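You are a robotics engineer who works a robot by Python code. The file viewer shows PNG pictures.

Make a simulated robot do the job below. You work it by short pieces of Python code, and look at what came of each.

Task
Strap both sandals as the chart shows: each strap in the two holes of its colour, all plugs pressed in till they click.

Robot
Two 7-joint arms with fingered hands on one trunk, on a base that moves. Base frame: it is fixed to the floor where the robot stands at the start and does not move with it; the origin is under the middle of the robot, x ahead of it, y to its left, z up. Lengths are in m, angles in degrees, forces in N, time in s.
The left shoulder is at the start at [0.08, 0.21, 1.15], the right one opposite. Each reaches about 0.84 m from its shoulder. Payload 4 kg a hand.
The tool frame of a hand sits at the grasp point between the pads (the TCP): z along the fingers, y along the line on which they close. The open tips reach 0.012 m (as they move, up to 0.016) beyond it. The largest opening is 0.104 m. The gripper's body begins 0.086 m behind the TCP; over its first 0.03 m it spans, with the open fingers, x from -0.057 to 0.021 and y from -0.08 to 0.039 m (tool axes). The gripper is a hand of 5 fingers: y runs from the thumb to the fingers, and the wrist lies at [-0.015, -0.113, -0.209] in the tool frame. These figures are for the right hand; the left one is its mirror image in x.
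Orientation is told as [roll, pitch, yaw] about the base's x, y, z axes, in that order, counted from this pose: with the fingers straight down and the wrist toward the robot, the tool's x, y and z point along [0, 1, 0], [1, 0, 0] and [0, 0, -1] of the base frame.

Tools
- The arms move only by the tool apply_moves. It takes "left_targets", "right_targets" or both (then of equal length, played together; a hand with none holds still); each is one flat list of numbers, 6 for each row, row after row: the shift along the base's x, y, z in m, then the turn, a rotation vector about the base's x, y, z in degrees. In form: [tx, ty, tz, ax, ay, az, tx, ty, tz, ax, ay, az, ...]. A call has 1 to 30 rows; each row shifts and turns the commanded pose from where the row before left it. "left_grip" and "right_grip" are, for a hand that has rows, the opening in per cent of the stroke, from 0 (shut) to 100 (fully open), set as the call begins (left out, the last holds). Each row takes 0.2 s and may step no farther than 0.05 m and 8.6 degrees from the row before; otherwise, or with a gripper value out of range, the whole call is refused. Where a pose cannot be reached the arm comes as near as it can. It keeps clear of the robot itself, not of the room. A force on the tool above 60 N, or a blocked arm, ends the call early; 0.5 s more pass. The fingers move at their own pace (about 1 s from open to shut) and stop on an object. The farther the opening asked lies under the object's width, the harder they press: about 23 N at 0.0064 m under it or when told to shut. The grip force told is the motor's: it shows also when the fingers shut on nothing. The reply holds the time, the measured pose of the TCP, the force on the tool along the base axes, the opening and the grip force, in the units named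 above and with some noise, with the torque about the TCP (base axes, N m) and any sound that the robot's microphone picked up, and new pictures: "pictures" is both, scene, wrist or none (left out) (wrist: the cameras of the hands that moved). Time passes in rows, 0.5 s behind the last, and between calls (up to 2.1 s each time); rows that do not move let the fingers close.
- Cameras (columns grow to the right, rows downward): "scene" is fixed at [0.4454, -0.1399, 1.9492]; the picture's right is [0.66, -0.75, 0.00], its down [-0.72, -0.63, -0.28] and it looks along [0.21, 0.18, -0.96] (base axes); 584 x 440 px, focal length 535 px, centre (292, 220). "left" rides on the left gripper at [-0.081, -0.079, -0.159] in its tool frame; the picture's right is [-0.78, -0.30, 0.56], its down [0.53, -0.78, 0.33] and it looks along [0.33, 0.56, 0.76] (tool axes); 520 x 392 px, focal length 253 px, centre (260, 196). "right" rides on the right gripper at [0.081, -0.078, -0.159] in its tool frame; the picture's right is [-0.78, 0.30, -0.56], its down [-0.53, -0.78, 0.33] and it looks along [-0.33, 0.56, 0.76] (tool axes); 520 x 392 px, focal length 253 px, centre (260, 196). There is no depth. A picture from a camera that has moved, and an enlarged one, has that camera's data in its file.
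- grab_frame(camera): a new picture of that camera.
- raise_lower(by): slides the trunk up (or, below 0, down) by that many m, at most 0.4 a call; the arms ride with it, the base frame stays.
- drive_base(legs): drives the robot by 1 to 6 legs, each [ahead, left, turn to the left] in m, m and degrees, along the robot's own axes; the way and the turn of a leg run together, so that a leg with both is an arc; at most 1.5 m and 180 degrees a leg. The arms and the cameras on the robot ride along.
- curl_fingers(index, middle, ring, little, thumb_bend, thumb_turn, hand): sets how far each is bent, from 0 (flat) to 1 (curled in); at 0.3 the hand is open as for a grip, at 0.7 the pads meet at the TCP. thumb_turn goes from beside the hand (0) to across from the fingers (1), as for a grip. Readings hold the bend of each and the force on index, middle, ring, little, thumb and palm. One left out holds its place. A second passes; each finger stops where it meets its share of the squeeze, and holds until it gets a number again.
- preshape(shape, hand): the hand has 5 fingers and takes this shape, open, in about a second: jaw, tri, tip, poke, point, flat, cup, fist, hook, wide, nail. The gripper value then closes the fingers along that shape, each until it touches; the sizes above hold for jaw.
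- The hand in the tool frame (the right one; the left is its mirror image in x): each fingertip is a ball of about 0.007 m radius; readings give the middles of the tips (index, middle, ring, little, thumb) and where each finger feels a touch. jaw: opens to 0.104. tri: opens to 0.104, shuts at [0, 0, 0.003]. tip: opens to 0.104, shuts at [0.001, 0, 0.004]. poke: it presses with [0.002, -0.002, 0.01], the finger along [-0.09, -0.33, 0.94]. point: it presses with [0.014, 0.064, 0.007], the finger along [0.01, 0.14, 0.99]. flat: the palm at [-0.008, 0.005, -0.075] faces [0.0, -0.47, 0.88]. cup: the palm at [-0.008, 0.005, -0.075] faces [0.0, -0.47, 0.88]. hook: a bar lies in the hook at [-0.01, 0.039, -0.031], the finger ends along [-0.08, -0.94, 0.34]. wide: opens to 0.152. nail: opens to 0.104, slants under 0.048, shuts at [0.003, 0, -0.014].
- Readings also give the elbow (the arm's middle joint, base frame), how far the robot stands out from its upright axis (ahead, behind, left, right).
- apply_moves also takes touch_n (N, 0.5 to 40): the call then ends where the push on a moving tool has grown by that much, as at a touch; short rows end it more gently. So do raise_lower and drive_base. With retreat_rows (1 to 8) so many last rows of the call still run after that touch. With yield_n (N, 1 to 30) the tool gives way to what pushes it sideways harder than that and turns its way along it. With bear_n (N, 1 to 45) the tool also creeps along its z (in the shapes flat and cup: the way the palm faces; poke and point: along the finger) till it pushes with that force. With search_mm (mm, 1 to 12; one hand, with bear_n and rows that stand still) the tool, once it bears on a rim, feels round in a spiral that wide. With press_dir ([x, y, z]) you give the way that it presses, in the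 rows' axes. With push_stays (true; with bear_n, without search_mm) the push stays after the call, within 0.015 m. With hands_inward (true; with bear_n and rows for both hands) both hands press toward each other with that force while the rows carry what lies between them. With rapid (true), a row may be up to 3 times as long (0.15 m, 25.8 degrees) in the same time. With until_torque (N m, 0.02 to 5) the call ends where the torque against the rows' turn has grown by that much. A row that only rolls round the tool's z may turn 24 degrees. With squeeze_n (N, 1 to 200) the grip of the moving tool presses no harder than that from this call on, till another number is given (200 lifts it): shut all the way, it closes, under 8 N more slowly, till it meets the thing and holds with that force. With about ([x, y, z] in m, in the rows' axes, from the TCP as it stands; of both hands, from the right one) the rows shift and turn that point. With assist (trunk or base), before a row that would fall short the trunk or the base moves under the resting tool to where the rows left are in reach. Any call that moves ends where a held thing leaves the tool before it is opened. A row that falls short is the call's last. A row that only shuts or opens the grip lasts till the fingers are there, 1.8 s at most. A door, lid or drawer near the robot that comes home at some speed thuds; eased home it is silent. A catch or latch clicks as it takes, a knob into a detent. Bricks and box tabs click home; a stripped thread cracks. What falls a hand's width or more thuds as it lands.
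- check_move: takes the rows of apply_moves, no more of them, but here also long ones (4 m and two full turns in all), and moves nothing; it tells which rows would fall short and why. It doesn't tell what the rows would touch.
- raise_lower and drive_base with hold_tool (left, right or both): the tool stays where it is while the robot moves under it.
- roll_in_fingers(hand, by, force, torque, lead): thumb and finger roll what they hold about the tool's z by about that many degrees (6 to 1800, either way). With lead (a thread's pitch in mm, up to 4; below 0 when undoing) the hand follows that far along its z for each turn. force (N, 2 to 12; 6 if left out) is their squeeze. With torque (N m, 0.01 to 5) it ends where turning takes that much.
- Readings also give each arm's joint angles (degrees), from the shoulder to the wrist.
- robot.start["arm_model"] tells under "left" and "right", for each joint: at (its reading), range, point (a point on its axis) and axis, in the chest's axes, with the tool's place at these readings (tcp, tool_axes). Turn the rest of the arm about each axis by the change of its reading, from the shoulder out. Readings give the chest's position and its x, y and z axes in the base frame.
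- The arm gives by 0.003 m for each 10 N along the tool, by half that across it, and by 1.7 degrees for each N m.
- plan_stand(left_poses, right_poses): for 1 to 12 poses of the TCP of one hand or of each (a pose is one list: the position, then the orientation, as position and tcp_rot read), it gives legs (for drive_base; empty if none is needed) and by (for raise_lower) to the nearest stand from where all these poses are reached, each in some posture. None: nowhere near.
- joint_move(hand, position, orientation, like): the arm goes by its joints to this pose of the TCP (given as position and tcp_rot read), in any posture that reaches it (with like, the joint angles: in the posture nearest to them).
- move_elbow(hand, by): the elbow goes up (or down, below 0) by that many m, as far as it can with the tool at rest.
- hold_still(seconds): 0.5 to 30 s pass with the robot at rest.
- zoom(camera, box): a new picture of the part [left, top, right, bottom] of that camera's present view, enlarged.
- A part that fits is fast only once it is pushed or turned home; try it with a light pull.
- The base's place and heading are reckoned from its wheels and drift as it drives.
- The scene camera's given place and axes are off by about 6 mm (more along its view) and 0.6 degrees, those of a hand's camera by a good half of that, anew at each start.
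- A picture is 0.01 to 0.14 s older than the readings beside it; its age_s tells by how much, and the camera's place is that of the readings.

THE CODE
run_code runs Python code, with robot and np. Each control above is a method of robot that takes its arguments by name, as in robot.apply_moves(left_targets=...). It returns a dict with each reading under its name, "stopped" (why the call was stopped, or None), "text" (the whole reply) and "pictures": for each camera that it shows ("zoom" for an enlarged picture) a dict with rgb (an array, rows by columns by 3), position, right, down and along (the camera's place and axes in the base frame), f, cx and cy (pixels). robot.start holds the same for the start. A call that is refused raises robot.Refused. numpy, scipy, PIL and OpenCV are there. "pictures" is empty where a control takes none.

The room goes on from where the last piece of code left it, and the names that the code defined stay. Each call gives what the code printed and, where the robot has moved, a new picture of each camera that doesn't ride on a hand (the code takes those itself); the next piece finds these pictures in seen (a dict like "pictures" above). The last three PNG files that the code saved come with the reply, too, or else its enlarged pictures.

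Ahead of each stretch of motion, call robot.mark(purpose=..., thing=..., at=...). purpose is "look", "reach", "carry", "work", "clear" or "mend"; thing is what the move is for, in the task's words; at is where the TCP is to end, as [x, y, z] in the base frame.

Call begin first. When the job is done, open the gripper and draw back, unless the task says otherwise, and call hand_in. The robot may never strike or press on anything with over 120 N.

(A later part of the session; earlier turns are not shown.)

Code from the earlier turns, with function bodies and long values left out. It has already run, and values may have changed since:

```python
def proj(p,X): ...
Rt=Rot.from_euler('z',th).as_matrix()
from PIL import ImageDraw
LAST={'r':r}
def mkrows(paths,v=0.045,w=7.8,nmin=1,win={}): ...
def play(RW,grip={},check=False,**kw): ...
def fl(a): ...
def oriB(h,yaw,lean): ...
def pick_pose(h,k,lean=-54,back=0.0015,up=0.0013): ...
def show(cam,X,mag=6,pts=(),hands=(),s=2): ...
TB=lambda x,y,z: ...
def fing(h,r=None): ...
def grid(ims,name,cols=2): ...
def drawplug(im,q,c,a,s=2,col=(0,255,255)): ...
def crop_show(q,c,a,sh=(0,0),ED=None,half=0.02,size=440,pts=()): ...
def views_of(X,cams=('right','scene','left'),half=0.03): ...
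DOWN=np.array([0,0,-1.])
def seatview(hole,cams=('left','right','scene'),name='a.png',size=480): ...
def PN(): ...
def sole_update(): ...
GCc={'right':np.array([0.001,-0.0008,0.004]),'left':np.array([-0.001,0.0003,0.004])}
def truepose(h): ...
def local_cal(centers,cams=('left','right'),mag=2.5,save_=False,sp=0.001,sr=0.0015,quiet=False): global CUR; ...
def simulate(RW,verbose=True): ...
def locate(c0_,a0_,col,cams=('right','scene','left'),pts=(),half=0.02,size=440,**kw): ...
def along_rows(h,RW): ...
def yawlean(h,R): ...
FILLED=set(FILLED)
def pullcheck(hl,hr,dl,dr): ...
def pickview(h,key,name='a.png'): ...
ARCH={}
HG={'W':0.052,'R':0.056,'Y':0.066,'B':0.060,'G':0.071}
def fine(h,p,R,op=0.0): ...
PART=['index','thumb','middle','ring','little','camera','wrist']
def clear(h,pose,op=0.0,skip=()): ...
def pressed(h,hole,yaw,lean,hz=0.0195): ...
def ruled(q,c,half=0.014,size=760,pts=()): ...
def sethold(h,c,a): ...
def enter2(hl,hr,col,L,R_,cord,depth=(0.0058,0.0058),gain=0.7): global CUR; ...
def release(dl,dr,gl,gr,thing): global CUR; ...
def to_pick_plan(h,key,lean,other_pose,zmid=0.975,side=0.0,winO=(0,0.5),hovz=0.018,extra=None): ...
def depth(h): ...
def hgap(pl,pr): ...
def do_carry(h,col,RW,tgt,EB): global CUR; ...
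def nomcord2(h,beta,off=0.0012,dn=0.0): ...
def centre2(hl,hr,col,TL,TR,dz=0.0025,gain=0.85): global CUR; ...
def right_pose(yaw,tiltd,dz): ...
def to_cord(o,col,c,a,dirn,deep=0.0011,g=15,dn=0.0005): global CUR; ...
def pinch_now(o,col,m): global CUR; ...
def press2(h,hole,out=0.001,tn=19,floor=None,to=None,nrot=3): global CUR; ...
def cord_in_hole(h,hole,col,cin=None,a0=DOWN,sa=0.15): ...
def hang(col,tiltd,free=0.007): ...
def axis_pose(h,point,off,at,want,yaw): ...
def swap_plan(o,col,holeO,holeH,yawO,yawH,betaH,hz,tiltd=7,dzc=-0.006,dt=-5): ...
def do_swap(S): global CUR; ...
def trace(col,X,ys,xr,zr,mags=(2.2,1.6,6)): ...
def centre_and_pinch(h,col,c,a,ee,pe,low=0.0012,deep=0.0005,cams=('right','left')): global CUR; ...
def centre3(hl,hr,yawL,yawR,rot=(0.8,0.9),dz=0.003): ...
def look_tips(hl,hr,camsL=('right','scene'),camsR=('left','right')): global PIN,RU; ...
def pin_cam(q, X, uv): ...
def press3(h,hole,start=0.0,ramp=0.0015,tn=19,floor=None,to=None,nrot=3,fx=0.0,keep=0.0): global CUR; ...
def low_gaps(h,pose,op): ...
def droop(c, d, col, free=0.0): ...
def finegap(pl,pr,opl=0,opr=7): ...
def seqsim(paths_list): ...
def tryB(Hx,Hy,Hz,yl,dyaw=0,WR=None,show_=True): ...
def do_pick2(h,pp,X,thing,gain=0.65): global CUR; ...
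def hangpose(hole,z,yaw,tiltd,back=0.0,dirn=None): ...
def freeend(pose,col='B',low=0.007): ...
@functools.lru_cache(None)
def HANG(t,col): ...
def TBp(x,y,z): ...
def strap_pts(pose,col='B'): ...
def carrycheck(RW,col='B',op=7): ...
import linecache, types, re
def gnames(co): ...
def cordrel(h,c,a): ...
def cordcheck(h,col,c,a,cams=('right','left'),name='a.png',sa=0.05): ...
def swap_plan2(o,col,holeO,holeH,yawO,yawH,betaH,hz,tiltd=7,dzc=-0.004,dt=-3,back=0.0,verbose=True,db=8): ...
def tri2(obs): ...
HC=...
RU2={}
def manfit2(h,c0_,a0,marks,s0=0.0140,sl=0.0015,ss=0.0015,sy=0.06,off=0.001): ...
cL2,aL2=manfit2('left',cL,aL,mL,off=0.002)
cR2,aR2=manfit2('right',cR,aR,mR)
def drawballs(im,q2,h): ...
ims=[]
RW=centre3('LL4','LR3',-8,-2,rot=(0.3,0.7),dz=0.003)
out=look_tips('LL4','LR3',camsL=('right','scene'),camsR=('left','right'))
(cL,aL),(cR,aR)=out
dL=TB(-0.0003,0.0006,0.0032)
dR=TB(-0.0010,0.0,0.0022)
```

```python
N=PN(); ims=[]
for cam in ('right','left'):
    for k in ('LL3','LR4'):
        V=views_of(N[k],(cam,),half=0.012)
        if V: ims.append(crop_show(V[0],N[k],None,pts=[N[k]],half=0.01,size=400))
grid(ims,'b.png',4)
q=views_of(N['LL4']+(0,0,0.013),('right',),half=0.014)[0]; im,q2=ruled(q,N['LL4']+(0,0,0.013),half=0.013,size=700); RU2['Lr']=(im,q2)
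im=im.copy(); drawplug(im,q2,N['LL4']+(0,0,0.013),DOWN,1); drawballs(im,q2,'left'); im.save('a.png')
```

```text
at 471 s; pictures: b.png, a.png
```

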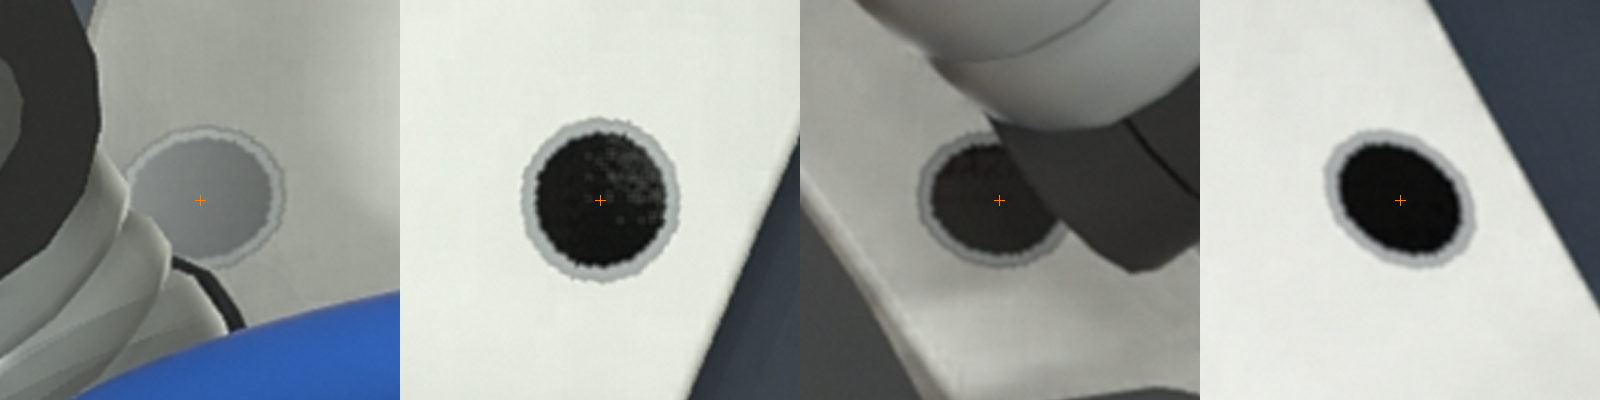

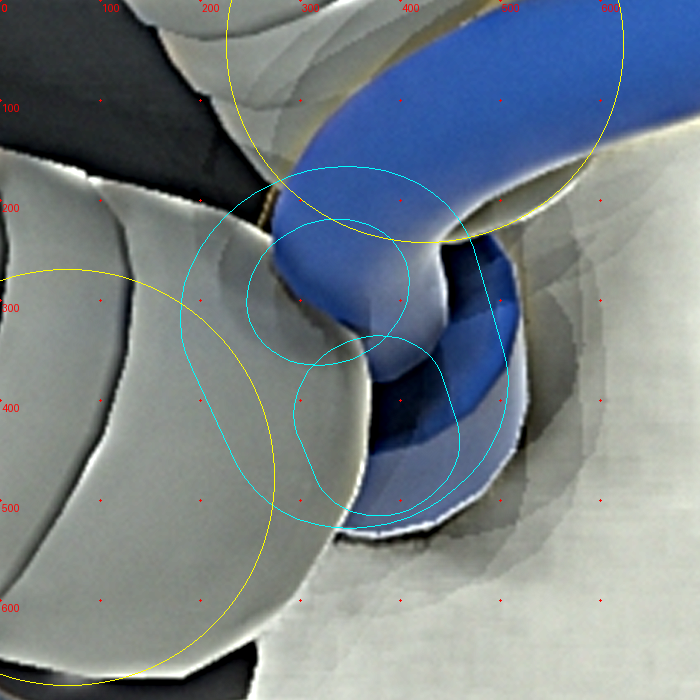

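```python
r=press3('left','LL4',start=0.0005,ramp=0)
```

```text
pinch - hole [-0.5  0.6 27.9] [-10.  49.  -3.]
t 472.8 stopped: None {'heard': 'snap'}
  left T [ 0.5789 -0.1801  0.8728] err mm [-1.   0.6  7.2] deg 0.9 F [-0.4  1.9 13.2] w 0.0 gf 5.2 elbow [0.22 0.11 0.9 ] q [82, 35, -86, 104, 71, -54, 21]
  | left joints allow a turn about the tool's z of: [170.0, -160.0] | heard: snap | stops so far: 1
   idx [-3.   5.3  3.8] thumb [ -1.1 -10.8   4.1] forces [0.1, 0.0, 0.0, 0.1, 0.7, 0.0] [('left_touch', [None, None, None, None, [0.0034, -0.0066, 0.009]])]
   pressed 13.6 mm; pinch - hole [-0.   1.1 18.6]
at 473 s; pictures: scene, a.png
```

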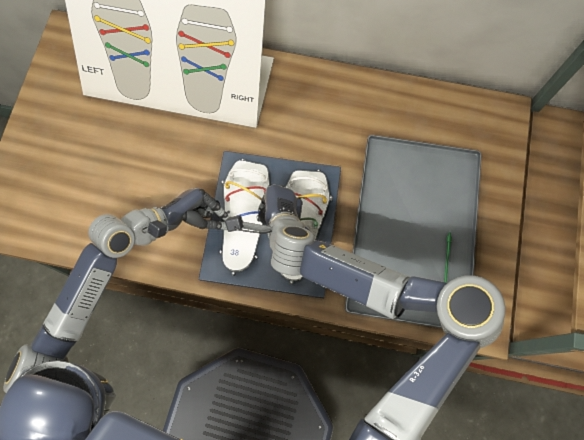

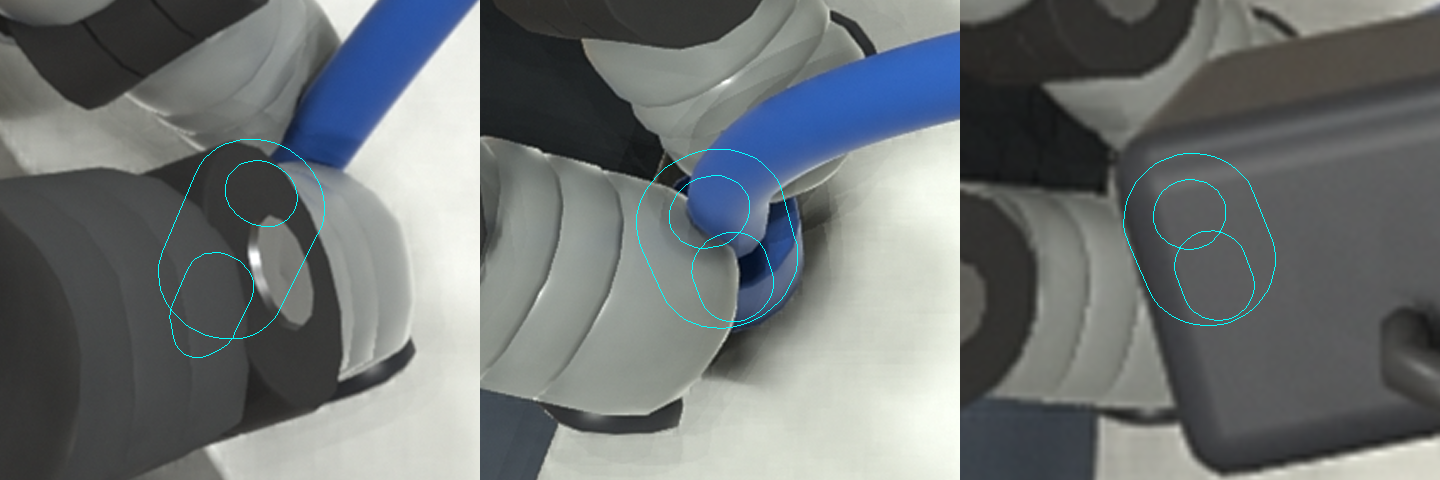

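```python
local_cal(HC); N=PN(); X=N['LR3']+(0,0,0.0127); ims=[]
tp,tR=truepose('right'); pin=tp+tR@GCc['right']; print((Rt.T@(pin-N['LR3'])*1000).round(1),np.round(yawlean('right',tR)))
for q in views_of(X,('left','right')):
    im,q2=ruled(q,X,half=0.018,size=700); drawplug(im,q2,X,DOWN,1); drawballs(im,q2,'right'); ims.append(im)
grid(ims,'a.png',2); print(LAST['r']['right_contact_force'])
```

```text
corr left 1 holes [-0.1  0.6 -0.1] rms 0.24 | right 1 holes [-0.8 -1.1  0.3] rms 0.51
[-2.6 -1.2 28.8] [-2. 20.  1.]
[0.7, -0.4, 3.2]
at 473 s; pictures: a.png
```

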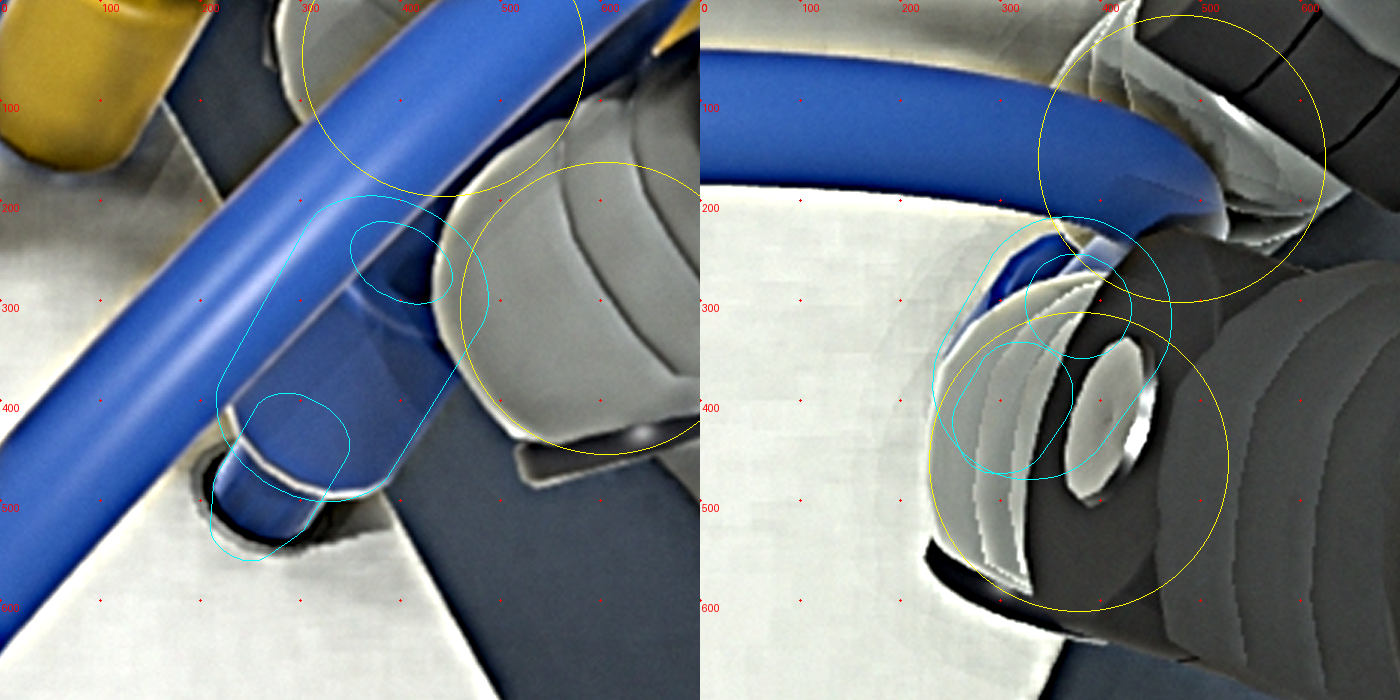

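```python
r=press3('right','LR3',start=0.0005,ramp=0.0015,fx=-0.0008,keep=-0.0016,floor=0.0122)
```

```text
pinch - hole [-2.6 -1.2 28.8] [-2. 20.  1.]
t 474.9 stopped: None {'heard': 'snap'}
  right T [ 0.6058 -0.2542  0.8746] err mm [-0.1  0.4  6.4] deg 0.6 F [-0.5  1.8 11.6] w 0.0 gf 5.0 elbow [ 0.41 -0.61  1.17] q [16, 93, -110, 94, 50, -47, 102]
  | right joints allow a turn about the tool's z of: [140.0, -180.0] | heard: snap | stops so far: 1
   idx [3.  2.7 3.3] thumb [ 0.3 -9.   3.7] forces [0.3, 0.0, 0.0, 0.0, 1.1, 0.0] [('right_touch', [[0.0001, 0.002, 0.0099], None, None, None, [-0.0009, -0.0048, 0.0103]])]
   pressed 15.0 mm; pinch - hole [-2.2 -0.  19. ]
at 475 s; pictures: scene, a.png
```

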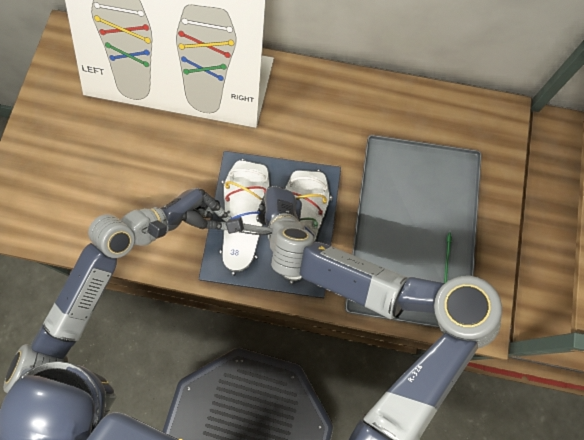

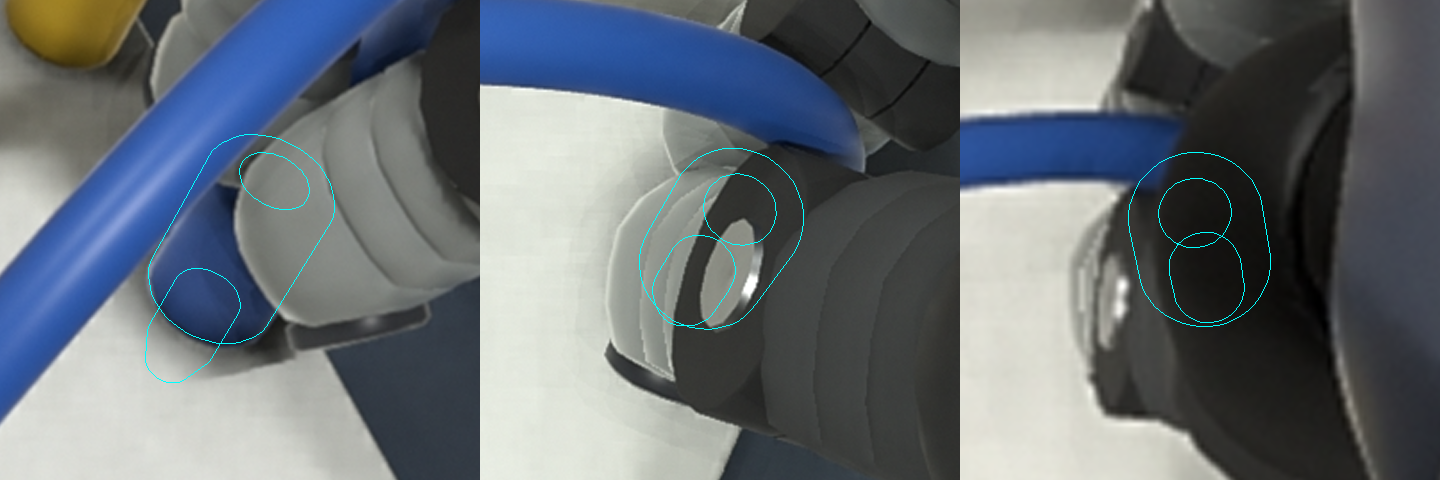

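```python
r=pullcheck('LL4','LR3',0.0122,0.0120)
```

```text
t 476.2 stopped: None {}
  left T [ 0.5802 -0.1799  0.8785] err mm [0.2 0.9 0.7] deg 0.2 F [-0.5  0.2  0.2] w 0.0 gf 5.8 elbow [0.22 0.12 0.91] q [82, 36, -86, 106, 71, -54, 23]
  right T [ 0.6055 -0.2543  0.8803] err mm [-0.4  0.4  0.1] deg 0.1 F [-0.3  2.6 -3.3] w 0.0 gf 5.9 elbow [ 0.41 -0.61  1.18] q [16, 93, -110, 94, 51, -48, 102]
  | left joints allow a turn about the tool's z of: [180.0, -180.0] | right joints allow a turn about the tool's z of: [140.0, -180.0] | stops so far: 1
   mean F [-0.18, -0.26, 0.27] [-1.52, 2.1, -2.56]
   left pinch-hole [ 0.2  2.4 21.9]
   right pinch-hole [-3.4  1.4 25.2]
at 476 s; pictures: scene, a.png
```

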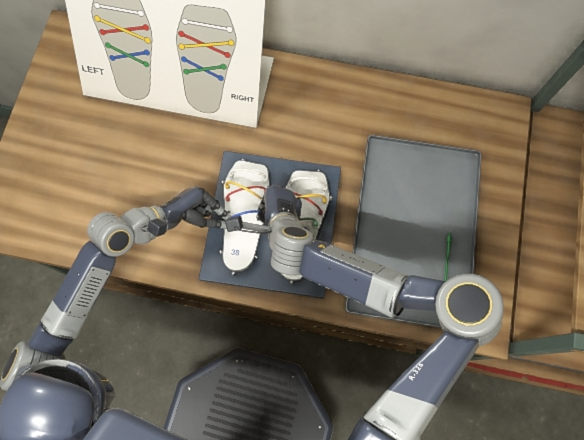

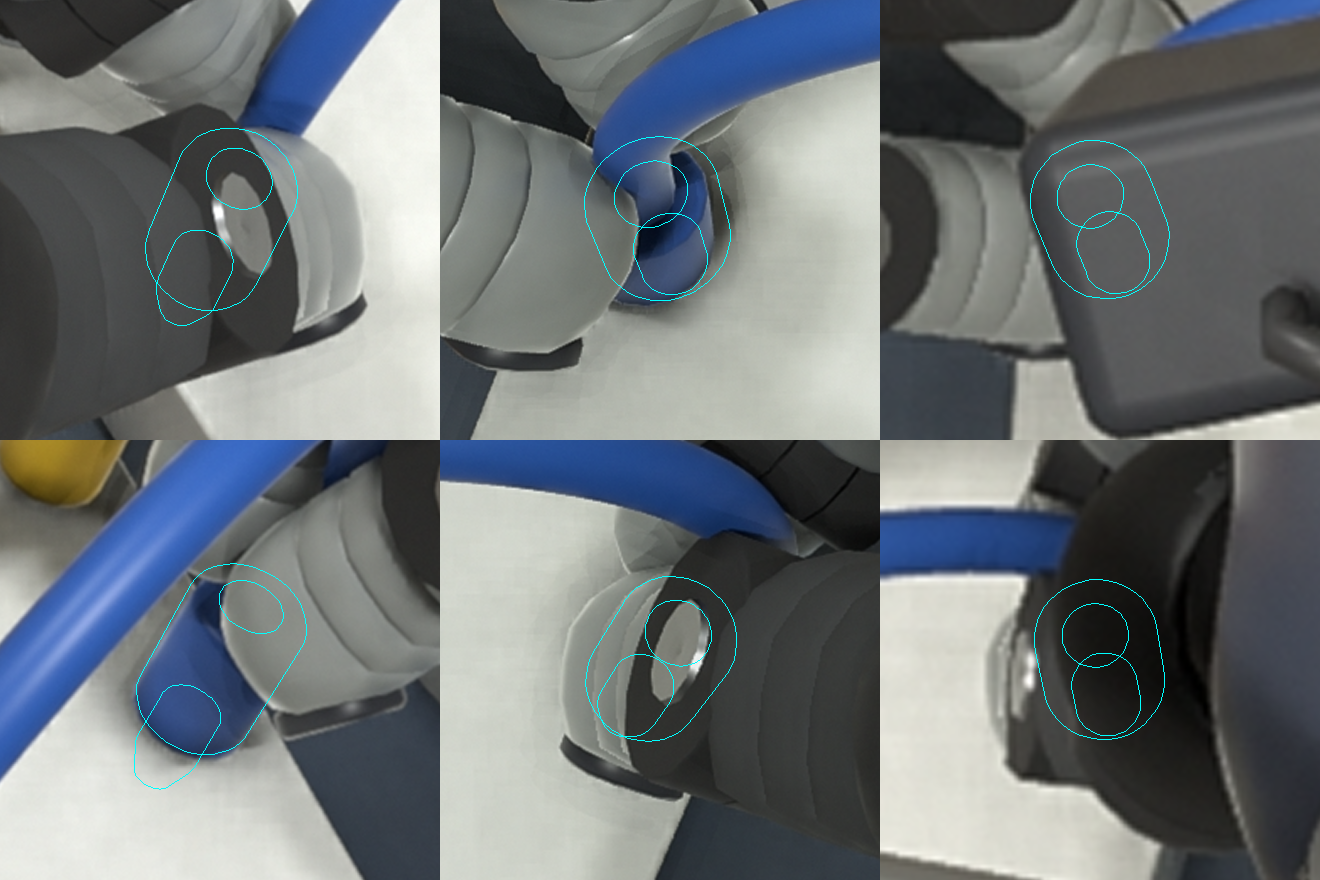

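```python
robot.mark(purpose='work',thing='check the plugs with a light pull',at=fl(truepose('left')[0]+(0,0,0.002)))
r=play({'left':np.array([[0,0,0.0018,0,0,0]]+[[0]*6]*3,float),'right':np.array([[0,0,-0.0018,0,0,0]]+[[0]*6]*3,float)}); CUR={}
print(r.get('left_mean force'),r.get('right_mean force')); local_cal(HC); fing('left'); fing('right')
grid(seatview('LL4',name=None,size=440)+seatview('LR3',name=None,size=440),'a.png',3)
```

```text
t 477.1 stopped: None {}
  left T [ 0.5798 -0.182   0.8811] err mm [-0.1 -1.3  1.5] deg 0.4 F [-1.4 -1.1 -0.4] w 0.0 gf 6.2 elbow [0.23 0.12 0.91] q [81, 37, -85, 106, 71, -54, 24]
  right T [ 0.6063 -0.2547  0.8785] err mm [ 0.4 -0.1  0.1] deg 0.2 F [-0.1  1.7  0.5] w 0.0 gf 6.3 elbow [ 0.41 -0.61  1.17] q [16, 93, -110, 94, 51, -48, 102]
  | left joints allow a turn about the tool's z of: [180.0, -180.0] | right joints allow a turn about the tool's z of: [140.0, -180.0] | stops so far: 1
[-0.3, -0.49, -0.4] [-2.04, 1.08, -0.86]
   corr left 1 holes [-0.8  2.9 -0.3] rms 1.15 | right 2 holes [-2.4  0.8  2.4] rms 1.35
   idx [-1.5  6.4  5. ] thumb [ 0.4 -9.6  5. ] forces [0.0, 0.1, 0.0, 0.0, 0.0, 0.0] []
   idx [2.5 5.1 3.5] thumb [ 1.4 -6.9  5.1] forces [0.0, 0.0, 0.0, 0.1, 0.0, 0.0] []
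at 477 s; pictures: scene, a.png
```

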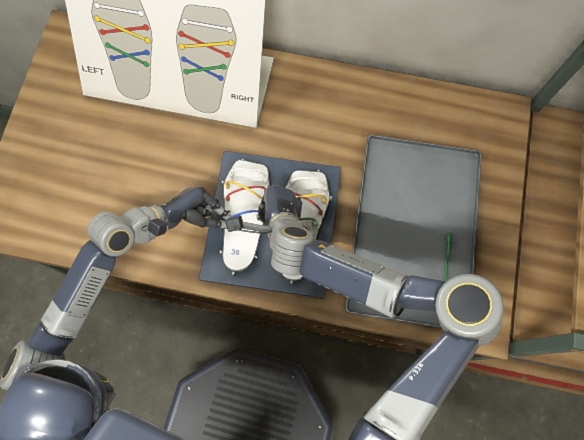

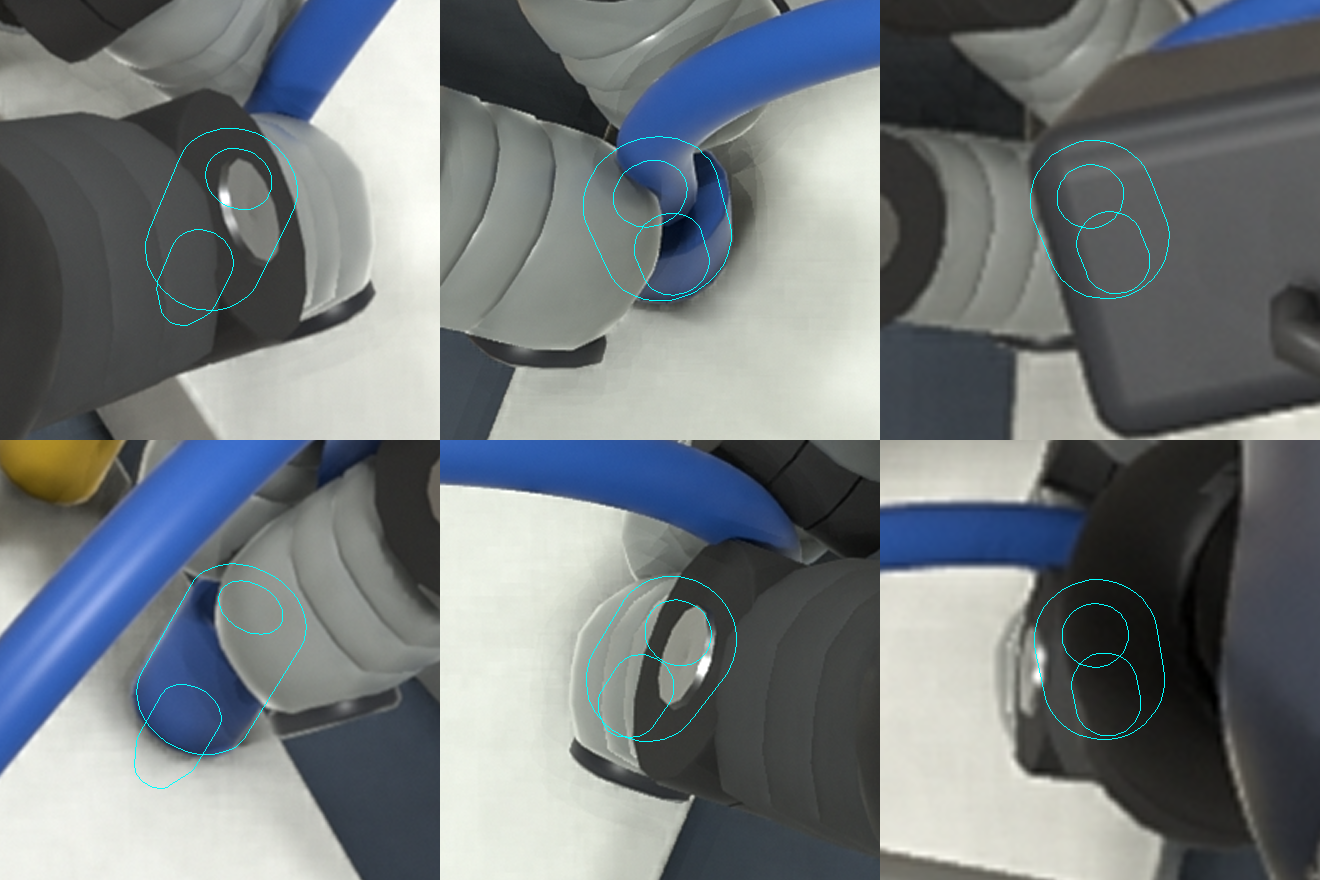

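```python
release(0.0032,0.0026,10,10,'blue strap')
ARCH['LB']=('LL4','LR3',HG['B'])
print(LAST['r']['left_contact_force'],LAST['r']['right_contact_force'])
```

```text
t 477.8 stopped: None {}
  left T [ 0.5794 -0.18    0.8773] err mm [-0.6  0.7  0.9] deg 0.4 F [-0.4  0.4  0.5] w 0.0 gf 5.9 elbow [0.23 0.12 0.91] q [82, 36, -86, 105, 71, -54, 23]
  right T [ 0.6047 -0.2542  0.8781] err mm [-1.2  0.4  2.3] deg 0.2 F [-1.8  1.9  1.5] w 0.0 gf 5.9 elbow [ 0.41 -0.61  1.17] q [16, 93, -110, 94, 50, -48, 102]
  | left joints allow a turn about the tool's z of: [180.0, -180.0] | right joints allow a turn about the tool's z of: [140.0, -180.0] | stops so far: 1
t 479.0 stopped: None {}
  left T [ 0.579  -0.1811  0.8772] err mm [-1.  -0.4  0.8] deg 0.4 F [-0.1 -0.4  0.7] w 0.0122 gf 0.0 elbow [0.23 0.12 0.91] q [82, 36, -86, 105, 71, -54, 23]
  right T [ 0.6056 -0.2557  0.8755] err mm [-0.3 -1.  -0.3] deg 0.2 F [-0.5  0.3 -0.1] w 0.0093 gf 0.1 elbow [ 0.41 -0.61  1.17] q [16, 93, -110, 94, 50, -48, 102]
  | left joints allow a turn about the tool's z of: [180.0, -180.0] | right joints allow a turn about the tool's z of: [140.0, -180.0] | stops so far: 1
[0.2, -0.4, 0.7] [-0.6, 0.0, -0.1]
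at 479 s; pictures: scene
```

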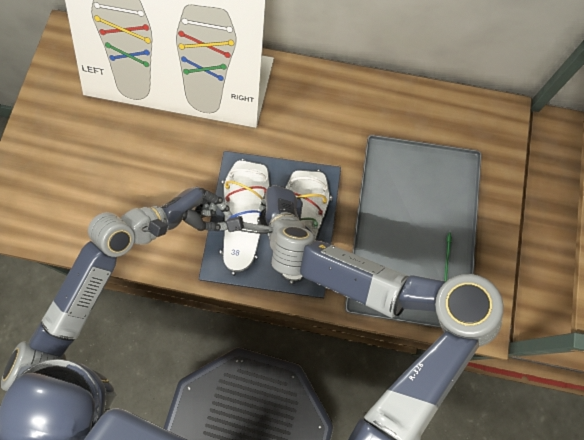

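```python
keys=sorted([k for k in linecache.cache if re.fullmatch(r'code\d+',k)],key=lambda s:int(s[4:]))
hits=[(k,[w for w in ('to_pick_plan(','best_carry(','do_carry(','swap_plan(','do_swap(','do_pick(','do_lift(','do_pick2(') if w in ''.join(linecache.getlines(k))]) for k in keys]
print([h for h in hits if h[1]][-40:])
```

```text
[('code109', ['do_pick(']), ('code111', ['do_lift(']), ('code133', ['do_pick(']), ('code134', ['do_lift(']), ('code136', ['do_carry(']), ('code162', ['do_lift(']), ('code199', ['to_pick_plan(']), ('code200', ['to_pick_plan(']), ('code201', ['do_pick(']), ('code202', ['do_lift(']), ('code209', ['do_carry(']), ('code239', ['to_pick_plan(']), ('code241', ['to_pick_plan(']), ('code242', ['do_pick(']), ('code243', ['do_lift(']), ('code245', ['best_carry(']), ('code246', ['do_carry(']), ('code278', ['to_pick_plan(']), ('code279', ['to_pick_plan(']), ('code280', ['do_pick(']), ('code281', ['do_lift(']), ('code282', ['best_carry(']), ('code283', ['best_carry(', 'do_carry(']), ('code287', ['swap_plan(', 'do_swap(']), ('code288', ['swap_plan(']), ('code289', ['swap_plan(', 'do_swap(']), ('code310', ['do_pick2(']), ('code357', ['to_pick_plan(', 'best_carry(', 'do_carry(', 'swap_plan(', 'do_swap(', 'do_pick(', 'do_lift(', 'do_pick2('])]
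at 479 s; pictures: none, as the robot has not moved
```

```python
for i in range(279,292):
    s=''.join(linecache.getlines('code%d'%i))
    # skip function bodies
    out_=[];skip=False
    for ln in s.splitlines():
        if ln.startswith('def '): skip=True; out_.append(ln+' ...'); continue
        if skip and (ln.startswith(' ') or not ln): continue
        skip=False; out_.append(ln)
    print('#---',i); print('\n'.join(out_))
```

```text
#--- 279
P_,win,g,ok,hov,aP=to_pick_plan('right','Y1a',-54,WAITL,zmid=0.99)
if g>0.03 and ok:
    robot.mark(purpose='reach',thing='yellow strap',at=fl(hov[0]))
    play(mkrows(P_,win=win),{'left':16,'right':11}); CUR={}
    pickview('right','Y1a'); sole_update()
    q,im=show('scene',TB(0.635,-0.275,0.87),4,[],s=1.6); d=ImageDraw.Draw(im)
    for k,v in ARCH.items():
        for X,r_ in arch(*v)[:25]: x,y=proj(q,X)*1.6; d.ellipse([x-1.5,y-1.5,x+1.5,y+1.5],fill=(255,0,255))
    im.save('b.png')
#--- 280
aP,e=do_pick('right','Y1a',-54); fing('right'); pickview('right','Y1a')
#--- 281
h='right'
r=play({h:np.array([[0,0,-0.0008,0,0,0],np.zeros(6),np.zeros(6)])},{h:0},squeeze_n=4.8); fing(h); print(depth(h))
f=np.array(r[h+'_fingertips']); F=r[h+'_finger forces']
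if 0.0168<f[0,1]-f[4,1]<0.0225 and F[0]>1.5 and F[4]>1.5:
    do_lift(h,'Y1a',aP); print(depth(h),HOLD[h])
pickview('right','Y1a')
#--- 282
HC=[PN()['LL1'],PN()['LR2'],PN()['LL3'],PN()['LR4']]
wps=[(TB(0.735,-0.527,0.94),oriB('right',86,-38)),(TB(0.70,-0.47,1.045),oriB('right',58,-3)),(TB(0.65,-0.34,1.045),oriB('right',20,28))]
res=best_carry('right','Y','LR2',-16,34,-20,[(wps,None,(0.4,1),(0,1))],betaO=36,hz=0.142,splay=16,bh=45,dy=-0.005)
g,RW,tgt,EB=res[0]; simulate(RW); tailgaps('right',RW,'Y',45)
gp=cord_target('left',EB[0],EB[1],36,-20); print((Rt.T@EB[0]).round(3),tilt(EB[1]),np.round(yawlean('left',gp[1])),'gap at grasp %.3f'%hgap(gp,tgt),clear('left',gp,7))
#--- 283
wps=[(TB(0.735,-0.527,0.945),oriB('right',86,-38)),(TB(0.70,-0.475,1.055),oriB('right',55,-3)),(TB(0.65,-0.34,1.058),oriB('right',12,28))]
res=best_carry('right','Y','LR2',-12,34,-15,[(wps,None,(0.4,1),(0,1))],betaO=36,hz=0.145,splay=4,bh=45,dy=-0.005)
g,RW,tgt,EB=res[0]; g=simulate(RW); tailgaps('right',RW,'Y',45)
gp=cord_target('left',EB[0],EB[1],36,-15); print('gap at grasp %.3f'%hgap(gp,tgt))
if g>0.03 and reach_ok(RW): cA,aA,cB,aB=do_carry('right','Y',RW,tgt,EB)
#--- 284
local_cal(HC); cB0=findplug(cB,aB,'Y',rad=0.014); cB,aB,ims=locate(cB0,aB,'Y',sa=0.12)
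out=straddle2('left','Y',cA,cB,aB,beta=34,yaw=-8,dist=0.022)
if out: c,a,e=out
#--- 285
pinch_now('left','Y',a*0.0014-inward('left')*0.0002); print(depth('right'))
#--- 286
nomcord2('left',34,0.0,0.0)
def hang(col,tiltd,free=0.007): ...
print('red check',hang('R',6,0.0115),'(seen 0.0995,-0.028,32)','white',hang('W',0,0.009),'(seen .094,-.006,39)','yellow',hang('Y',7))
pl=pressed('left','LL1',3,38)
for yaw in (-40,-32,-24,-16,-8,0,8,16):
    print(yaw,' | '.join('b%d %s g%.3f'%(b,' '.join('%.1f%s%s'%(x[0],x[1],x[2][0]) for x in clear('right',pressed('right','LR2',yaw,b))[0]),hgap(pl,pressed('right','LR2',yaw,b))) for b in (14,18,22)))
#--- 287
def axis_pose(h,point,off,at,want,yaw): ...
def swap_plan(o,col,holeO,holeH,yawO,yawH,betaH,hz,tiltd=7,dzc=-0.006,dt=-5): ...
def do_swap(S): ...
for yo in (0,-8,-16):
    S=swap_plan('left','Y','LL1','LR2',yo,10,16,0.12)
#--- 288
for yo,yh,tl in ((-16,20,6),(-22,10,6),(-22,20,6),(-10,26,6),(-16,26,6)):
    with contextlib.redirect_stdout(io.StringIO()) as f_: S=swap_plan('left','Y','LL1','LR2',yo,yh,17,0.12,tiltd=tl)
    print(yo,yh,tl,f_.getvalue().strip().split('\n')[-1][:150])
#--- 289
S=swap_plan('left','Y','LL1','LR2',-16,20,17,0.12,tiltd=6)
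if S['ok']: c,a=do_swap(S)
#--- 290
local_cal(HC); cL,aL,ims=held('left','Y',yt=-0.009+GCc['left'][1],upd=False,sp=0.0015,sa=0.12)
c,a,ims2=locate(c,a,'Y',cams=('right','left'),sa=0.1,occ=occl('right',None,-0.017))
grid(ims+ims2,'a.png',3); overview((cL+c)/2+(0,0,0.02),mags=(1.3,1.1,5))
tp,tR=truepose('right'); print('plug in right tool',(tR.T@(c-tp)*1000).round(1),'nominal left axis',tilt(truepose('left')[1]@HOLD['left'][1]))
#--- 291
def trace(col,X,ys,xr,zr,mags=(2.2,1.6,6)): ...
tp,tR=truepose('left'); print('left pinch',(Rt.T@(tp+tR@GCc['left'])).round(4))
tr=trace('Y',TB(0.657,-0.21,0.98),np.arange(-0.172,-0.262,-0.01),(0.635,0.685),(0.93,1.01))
at 479 s; pictures: none, as the robot has not moved
```

```python
for yr in (-40,-32,-24,-16,-8,0):
    print('R',yr,' | '.join('b%d %s'%(b,' '.join('%.1f%s%s'%(x[0],x[1],x[2][0]) for x in clear('right',pressed('right','LR4',yr,b))[0])) for b in (14,20,26,32)))
for yl in (-16,-8,0,8,16,24):
    print('L',yl,' | '.join('b%d %s'%(b,' '.join('%.1f%s%s'%(x[0],x[1],x[2][0]) for x in clear('left',pressed('left','LL3',yl,b))[0])) for b in (36,44,52)))
for yr in (-32,-24,-16):
  for br in (18,26):
    print('gap',yr,br,[[round(hgap(pressed('left','LL3',yl,bl),pressed('right','LR4',yr,br)),3) for yl in (0,8,16)] for bl in (38,46)])
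```

```text
R -40 b14 9.1LBi 10.8RGr | b20 8.2RGr 10.2LBi | b26 6.3RGr 11.0LBi | b32 5.6RGr 11.1LBi
R -32 b14 6.7LBi 8.3RGr | b20 4.2RGr 8.0LBi | b26 0.5RGr 9.0LBi | b32 -1.1RGr 9.8LBi
R -24 b14 3.9RGl 4.1LBi | b20 1.0RGl 5.6LBi | b26 -2.2RGr 6.7LBi | b32 -7.5RGr 7.6LBi
R -16 b14 0.1RGl 1.6LBi | b20 -6.5RGl 3.0LBi | b26 -5.8RGl 4.4LBi | b32 -7.2RGr 2.7RBr
R -8 b14 -1.4LBi 2.2RGl | b20 -4.6RGl 0.6LBi | b26 -8.2RGl -0.8RBl | b32 -10.4RGl -4.8RBl
R 0 b14 -4.0LBi 5.4RGl | b20 -2.4LBi -1.4RBl | b26 -6.6RBl -6.4RGl | b32 -9.5RBl -8.6RGl
L -16 b36 -3.2LRi 10.6LYi | b44 -3.4LRi 11.0LBt | b52 -2.7LRi 11.0LBt
L -8 b36 -1.1LRi 9.5LBt | b44 -0.4LRi 9.9LBt | b52 0.1LRi 10.2LBt
L 0 b36 1.7LRi 7.5LBt | b44 2.2LRi 8.0LBt | b52 2.7LRi 8.5LBt
L 8 b36 4.0LRi 4.8LBt | b44 4.7LRi 5.9LBt | b52 5.5LRi 6.2LBt
L 16 b36 2.1LBt 6.4LRi | b44 3.0LBt 7.2LRi | b52 4.0LBt 7.9LRi
L 24 b36 -0.7LBt 8.5LRi | b44 0.2LBt 9.2LRi | b52 1.0LBt 9.6LRi
gap -32 18 [[np.float64(-0.015), np.float64(-0.027), np.float64(-0.038)], [np.float64(0.011), np.float64(-0.0), np.float64(-0.012)]]
gap -32 26 [[np.float64(0.009), np.float64(-0.003), np.float64(-0.016)], [np.float64(0.035), np.float64(0.022), np.float64(0.008)]]
gap -24 18 [[np.float64(-0.006), np.float64(-0.018), np.float64(-0.031)], [np.float64(0.02), np.float64(0.007), np.float64(-0.005)]]
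gap -24 26 [[np.float64(0.021), np.float64(0.008), np.float64(-0.005)], [np.float64(0.039), np.float64(0.032), np.float64(0.019)]]
gap -16 18 [[np.float64(0.006), np.float64(-0.007), np.float64(-0.02)], [np.float64(0.031), np.float64(0.017), np.float64(0.004)]]
gap -16 26 [[np.float64(0.032), np.float64(0.019), np.float64(0.006)], [np.float64(0.039), np.float64(0.038), np.float64(0.03)]]
at 479 s; pictures: none, as the robot has not moved
```

```python
for i in (239,241,242,243,245,246,247,248):
    s=''.join(linecache.getlines('code%d'%i)); out_=[];skip=False
    for ln in s.splitlines():
        if ln.startswith('def '): skip=True; out_.append(ln+' ...'); continue
        if skip and (ln.startswith(' ') or not ln): continue
        skip=False; out_.append(ln)
    print('#---',i); print('\n'.join(out_))
N=PN(); q,im=show('scene',(N['G2a']+N['G2b'])/2,3.5,[N['G2a'],N['G2b']],s=1.5); im.save('a.png'); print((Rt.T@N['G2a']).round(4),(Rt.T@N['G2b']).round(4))
WAITR=(TB(0.73,-0.57,1.06),oriB('right',20,5))
P_,win,g,ok,hov,aP=to_pick_plan('left','G2a',-54,WAITR,zmid=0.995)
```

```text
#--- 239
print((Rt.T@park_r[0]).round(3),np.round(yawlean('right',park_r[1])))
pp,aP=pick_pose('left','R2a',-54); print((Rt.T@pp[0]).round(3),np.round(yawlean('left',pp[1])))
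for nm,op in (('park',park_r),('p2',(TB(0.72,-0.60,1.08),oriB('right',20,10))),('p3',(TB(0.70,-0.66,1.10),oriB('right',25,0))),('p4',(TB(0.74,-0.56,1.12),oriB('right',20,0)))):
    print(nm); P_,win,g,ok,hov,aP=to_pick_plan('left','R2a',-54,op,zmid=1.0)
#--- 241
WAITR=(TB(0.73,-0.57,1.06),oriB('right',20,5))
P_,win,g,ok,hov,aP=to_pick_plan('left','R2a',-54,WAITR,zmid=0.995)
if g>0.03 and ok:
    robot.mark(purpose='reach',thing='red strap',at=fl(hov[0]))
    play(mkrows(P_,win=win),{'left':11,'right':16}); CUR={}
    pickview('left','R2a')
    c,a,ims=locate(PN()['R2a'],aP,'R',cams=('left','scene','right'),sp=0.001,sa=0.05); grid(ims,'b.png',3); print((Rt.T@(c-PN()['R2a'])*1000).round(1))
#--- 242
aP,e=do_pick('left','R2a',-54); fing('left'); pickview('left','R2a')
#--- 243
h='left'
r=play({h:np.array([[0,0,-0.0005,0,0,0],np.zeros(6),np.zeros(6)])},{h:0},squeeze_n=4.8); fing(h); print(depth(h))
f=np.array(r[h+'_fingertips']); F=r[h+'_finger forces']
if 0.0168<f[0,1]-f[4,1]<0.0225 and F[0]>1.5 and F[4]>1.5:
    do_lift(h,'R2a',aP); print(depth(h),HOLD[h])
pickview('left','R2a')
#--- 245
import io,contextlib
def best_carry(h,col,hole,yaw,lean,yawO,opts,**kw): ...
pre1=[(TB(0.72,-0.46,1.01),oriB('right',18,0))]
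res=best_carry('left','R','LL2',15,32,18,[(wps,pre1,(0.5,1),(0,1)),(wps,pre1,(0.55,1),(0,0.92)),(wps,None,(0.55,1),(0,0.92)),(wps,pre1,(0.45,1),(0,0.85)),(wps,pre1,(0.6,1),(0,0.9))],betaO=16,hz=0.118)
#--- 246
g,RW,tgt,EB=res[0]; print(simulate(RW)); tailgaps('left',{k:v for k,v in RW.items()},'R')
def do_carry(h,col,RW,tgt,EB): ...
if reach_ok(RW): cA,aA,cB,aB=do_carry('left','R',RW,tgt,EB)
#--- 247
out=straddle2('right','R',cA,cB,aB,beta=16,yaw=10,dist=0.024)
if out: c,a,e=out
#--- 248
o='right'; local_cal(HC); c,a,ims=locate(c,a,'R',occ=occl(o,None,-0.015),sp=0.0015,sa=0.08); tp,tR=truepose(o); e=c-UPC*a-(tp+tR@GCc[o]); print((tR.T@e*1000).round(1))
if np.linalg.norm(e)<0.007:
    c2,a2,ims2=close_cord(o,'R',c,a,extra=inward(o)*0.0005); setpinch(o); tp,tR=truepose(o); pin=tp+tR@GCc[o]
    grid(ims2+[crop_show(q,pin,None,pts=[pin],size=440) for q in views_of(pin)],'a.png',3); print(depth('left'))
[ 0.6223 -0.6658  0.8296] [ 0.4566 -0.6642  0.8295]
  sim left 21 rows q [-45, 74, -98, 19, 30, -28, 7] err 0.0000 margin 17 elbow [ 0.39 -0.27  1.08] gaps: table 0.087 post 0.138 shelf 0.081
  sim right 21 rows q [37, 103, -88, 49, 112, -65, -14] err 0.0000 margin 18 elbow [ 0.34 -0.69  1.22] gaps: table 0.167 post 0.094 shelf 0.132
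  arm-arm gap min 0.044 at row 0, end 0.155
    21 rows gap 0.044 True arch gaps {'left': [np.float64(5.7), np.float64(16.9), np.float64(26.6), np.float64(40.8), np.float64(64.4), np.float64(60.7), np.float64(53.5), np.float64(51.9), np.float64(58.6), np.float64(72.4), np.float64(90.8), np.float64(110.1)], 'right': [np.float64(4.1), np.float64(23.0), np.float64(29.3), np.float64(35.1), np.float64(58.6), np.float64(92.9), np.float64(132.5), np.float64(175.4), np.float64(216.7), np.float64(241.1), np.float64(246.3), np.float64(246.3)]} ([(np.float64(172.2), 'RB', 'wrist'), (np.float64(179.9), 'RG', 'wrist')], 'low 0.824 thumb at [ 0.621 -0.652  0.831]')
at 479 s; pictures: scene, a.png
```

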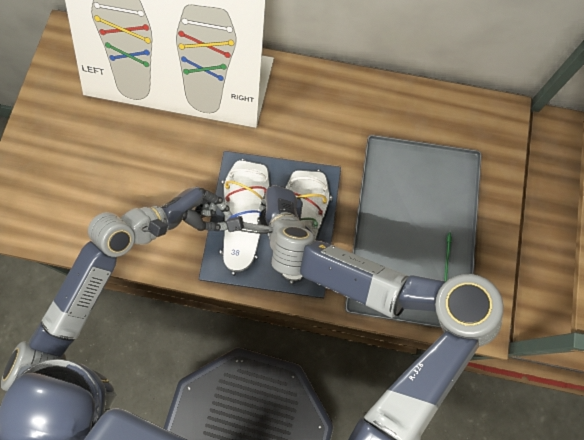

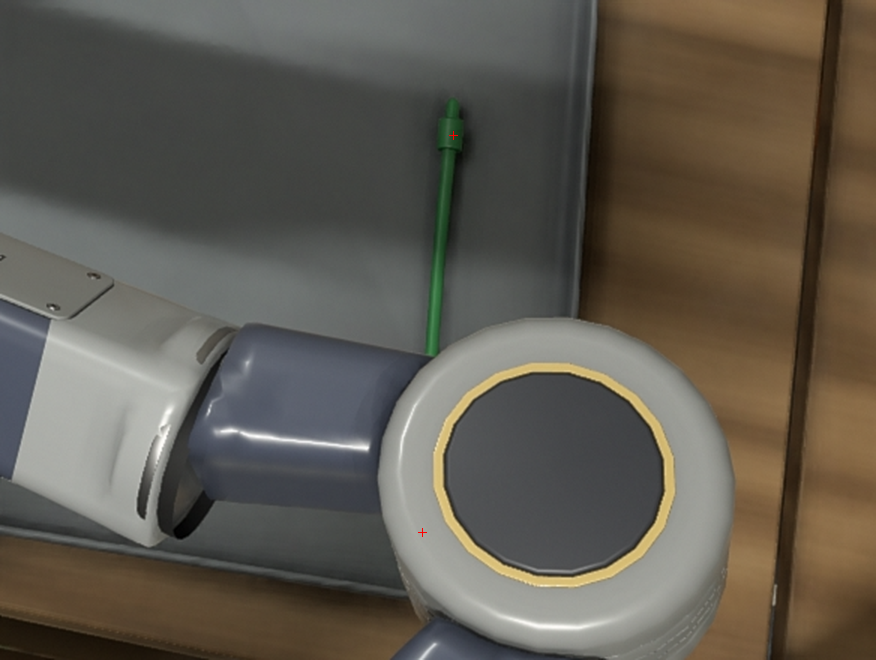

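```python
pp,aP=pick_pose('left','G2a',-54); F=fine('left',*pp,5)
for k in range(7):
    X=np.array([Rt.T@f[0] for f in F if f[2]==k]); r_=np.array([f[1] for f in F if f[2]==k]); print(PART[k],'low z %.3f'%(X[:,2]-r_).min(),'min y %.3f'%(X[:,1]-r_).min(),'x',X[:,0].min().round(3))
if g>0.03 and ok:
    robot.mark(purpose='reach',thing='green strap',at=fl(hov[0]))
    play(mkrows(P_,win=win),{'left':11,'right':16}); CUR={}
    pickview('left','G2a')
    c,a,ims=locate(PN()['G2a'],aP,'G',cams=('left','scene','right'),sp=0.0015,sa=0.05); grid(ims,'b.png',3); print((Rt.T@(c-PN()['G2a'])*1000).round(1))
    FILLED.update(('LL4','LR3')); sole_update()
    q,im=show('scene',TB(0.625,-0.275,0.87),3.6,[PN()['LL3'],PN()['LR4']],s=1.7); im.save('c.png')
```

```text
index low z 0.822 min y -0.706 x 0.556
thumb low z 0.824 min y -0.659 x 0.535
middle low z 0.856 min y -0.704 x 0.563
ring low z 0.873 min y -0.702 x 0.571
little low z 0.889 min y -0.696 x 0.549
camera low z 0.838 min y -0.605 x 0.434
wrist low z 0.894 min y -0.637 x 0.459
t 484.4 stopped: None {}
  left T [ 0.6184 -0.6668  0.8522] err mm [ 0.5 -0.4  1.2] deg 0.3 F [-0.1  0.1  0.8] w 0.013 gf 0.0 elbow [ 0.4  -0.27  1.07] q [-42, 75, -97, 24, 26, -31, 9]
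  right T [ 0.7307 -0.5703  1.0577] err mm [ 0.7 -0.3 -2.3] deg 0.6 F [-0.3 -0.5  0. ] w 0.0142 gf 0.1 elbow [ 0.35 -0.7   1.22] q [37, 103, -86, 50, 110, -66, -13]
  | left joints allow a turn about the tool's z of: [0.0, -40.0] | right joints allow a turn about the tool's z of: [0.0, -40.0] | stops so far: 1
 plug [ 0.6225 -0.6658  0.8269] axisT [ 1.    -0.022 -0.007] tilt from down 89.6 score -24
[ 0.3 -0.  -2.7]
   soles {'L': [1.7, -2.3, np.float64(-0.12), 2], 'R': [-0.8, -0.4, np.float64(-0.22), 0]}
at 484 s; pictures: scene, a.png, b.png, c.png
```

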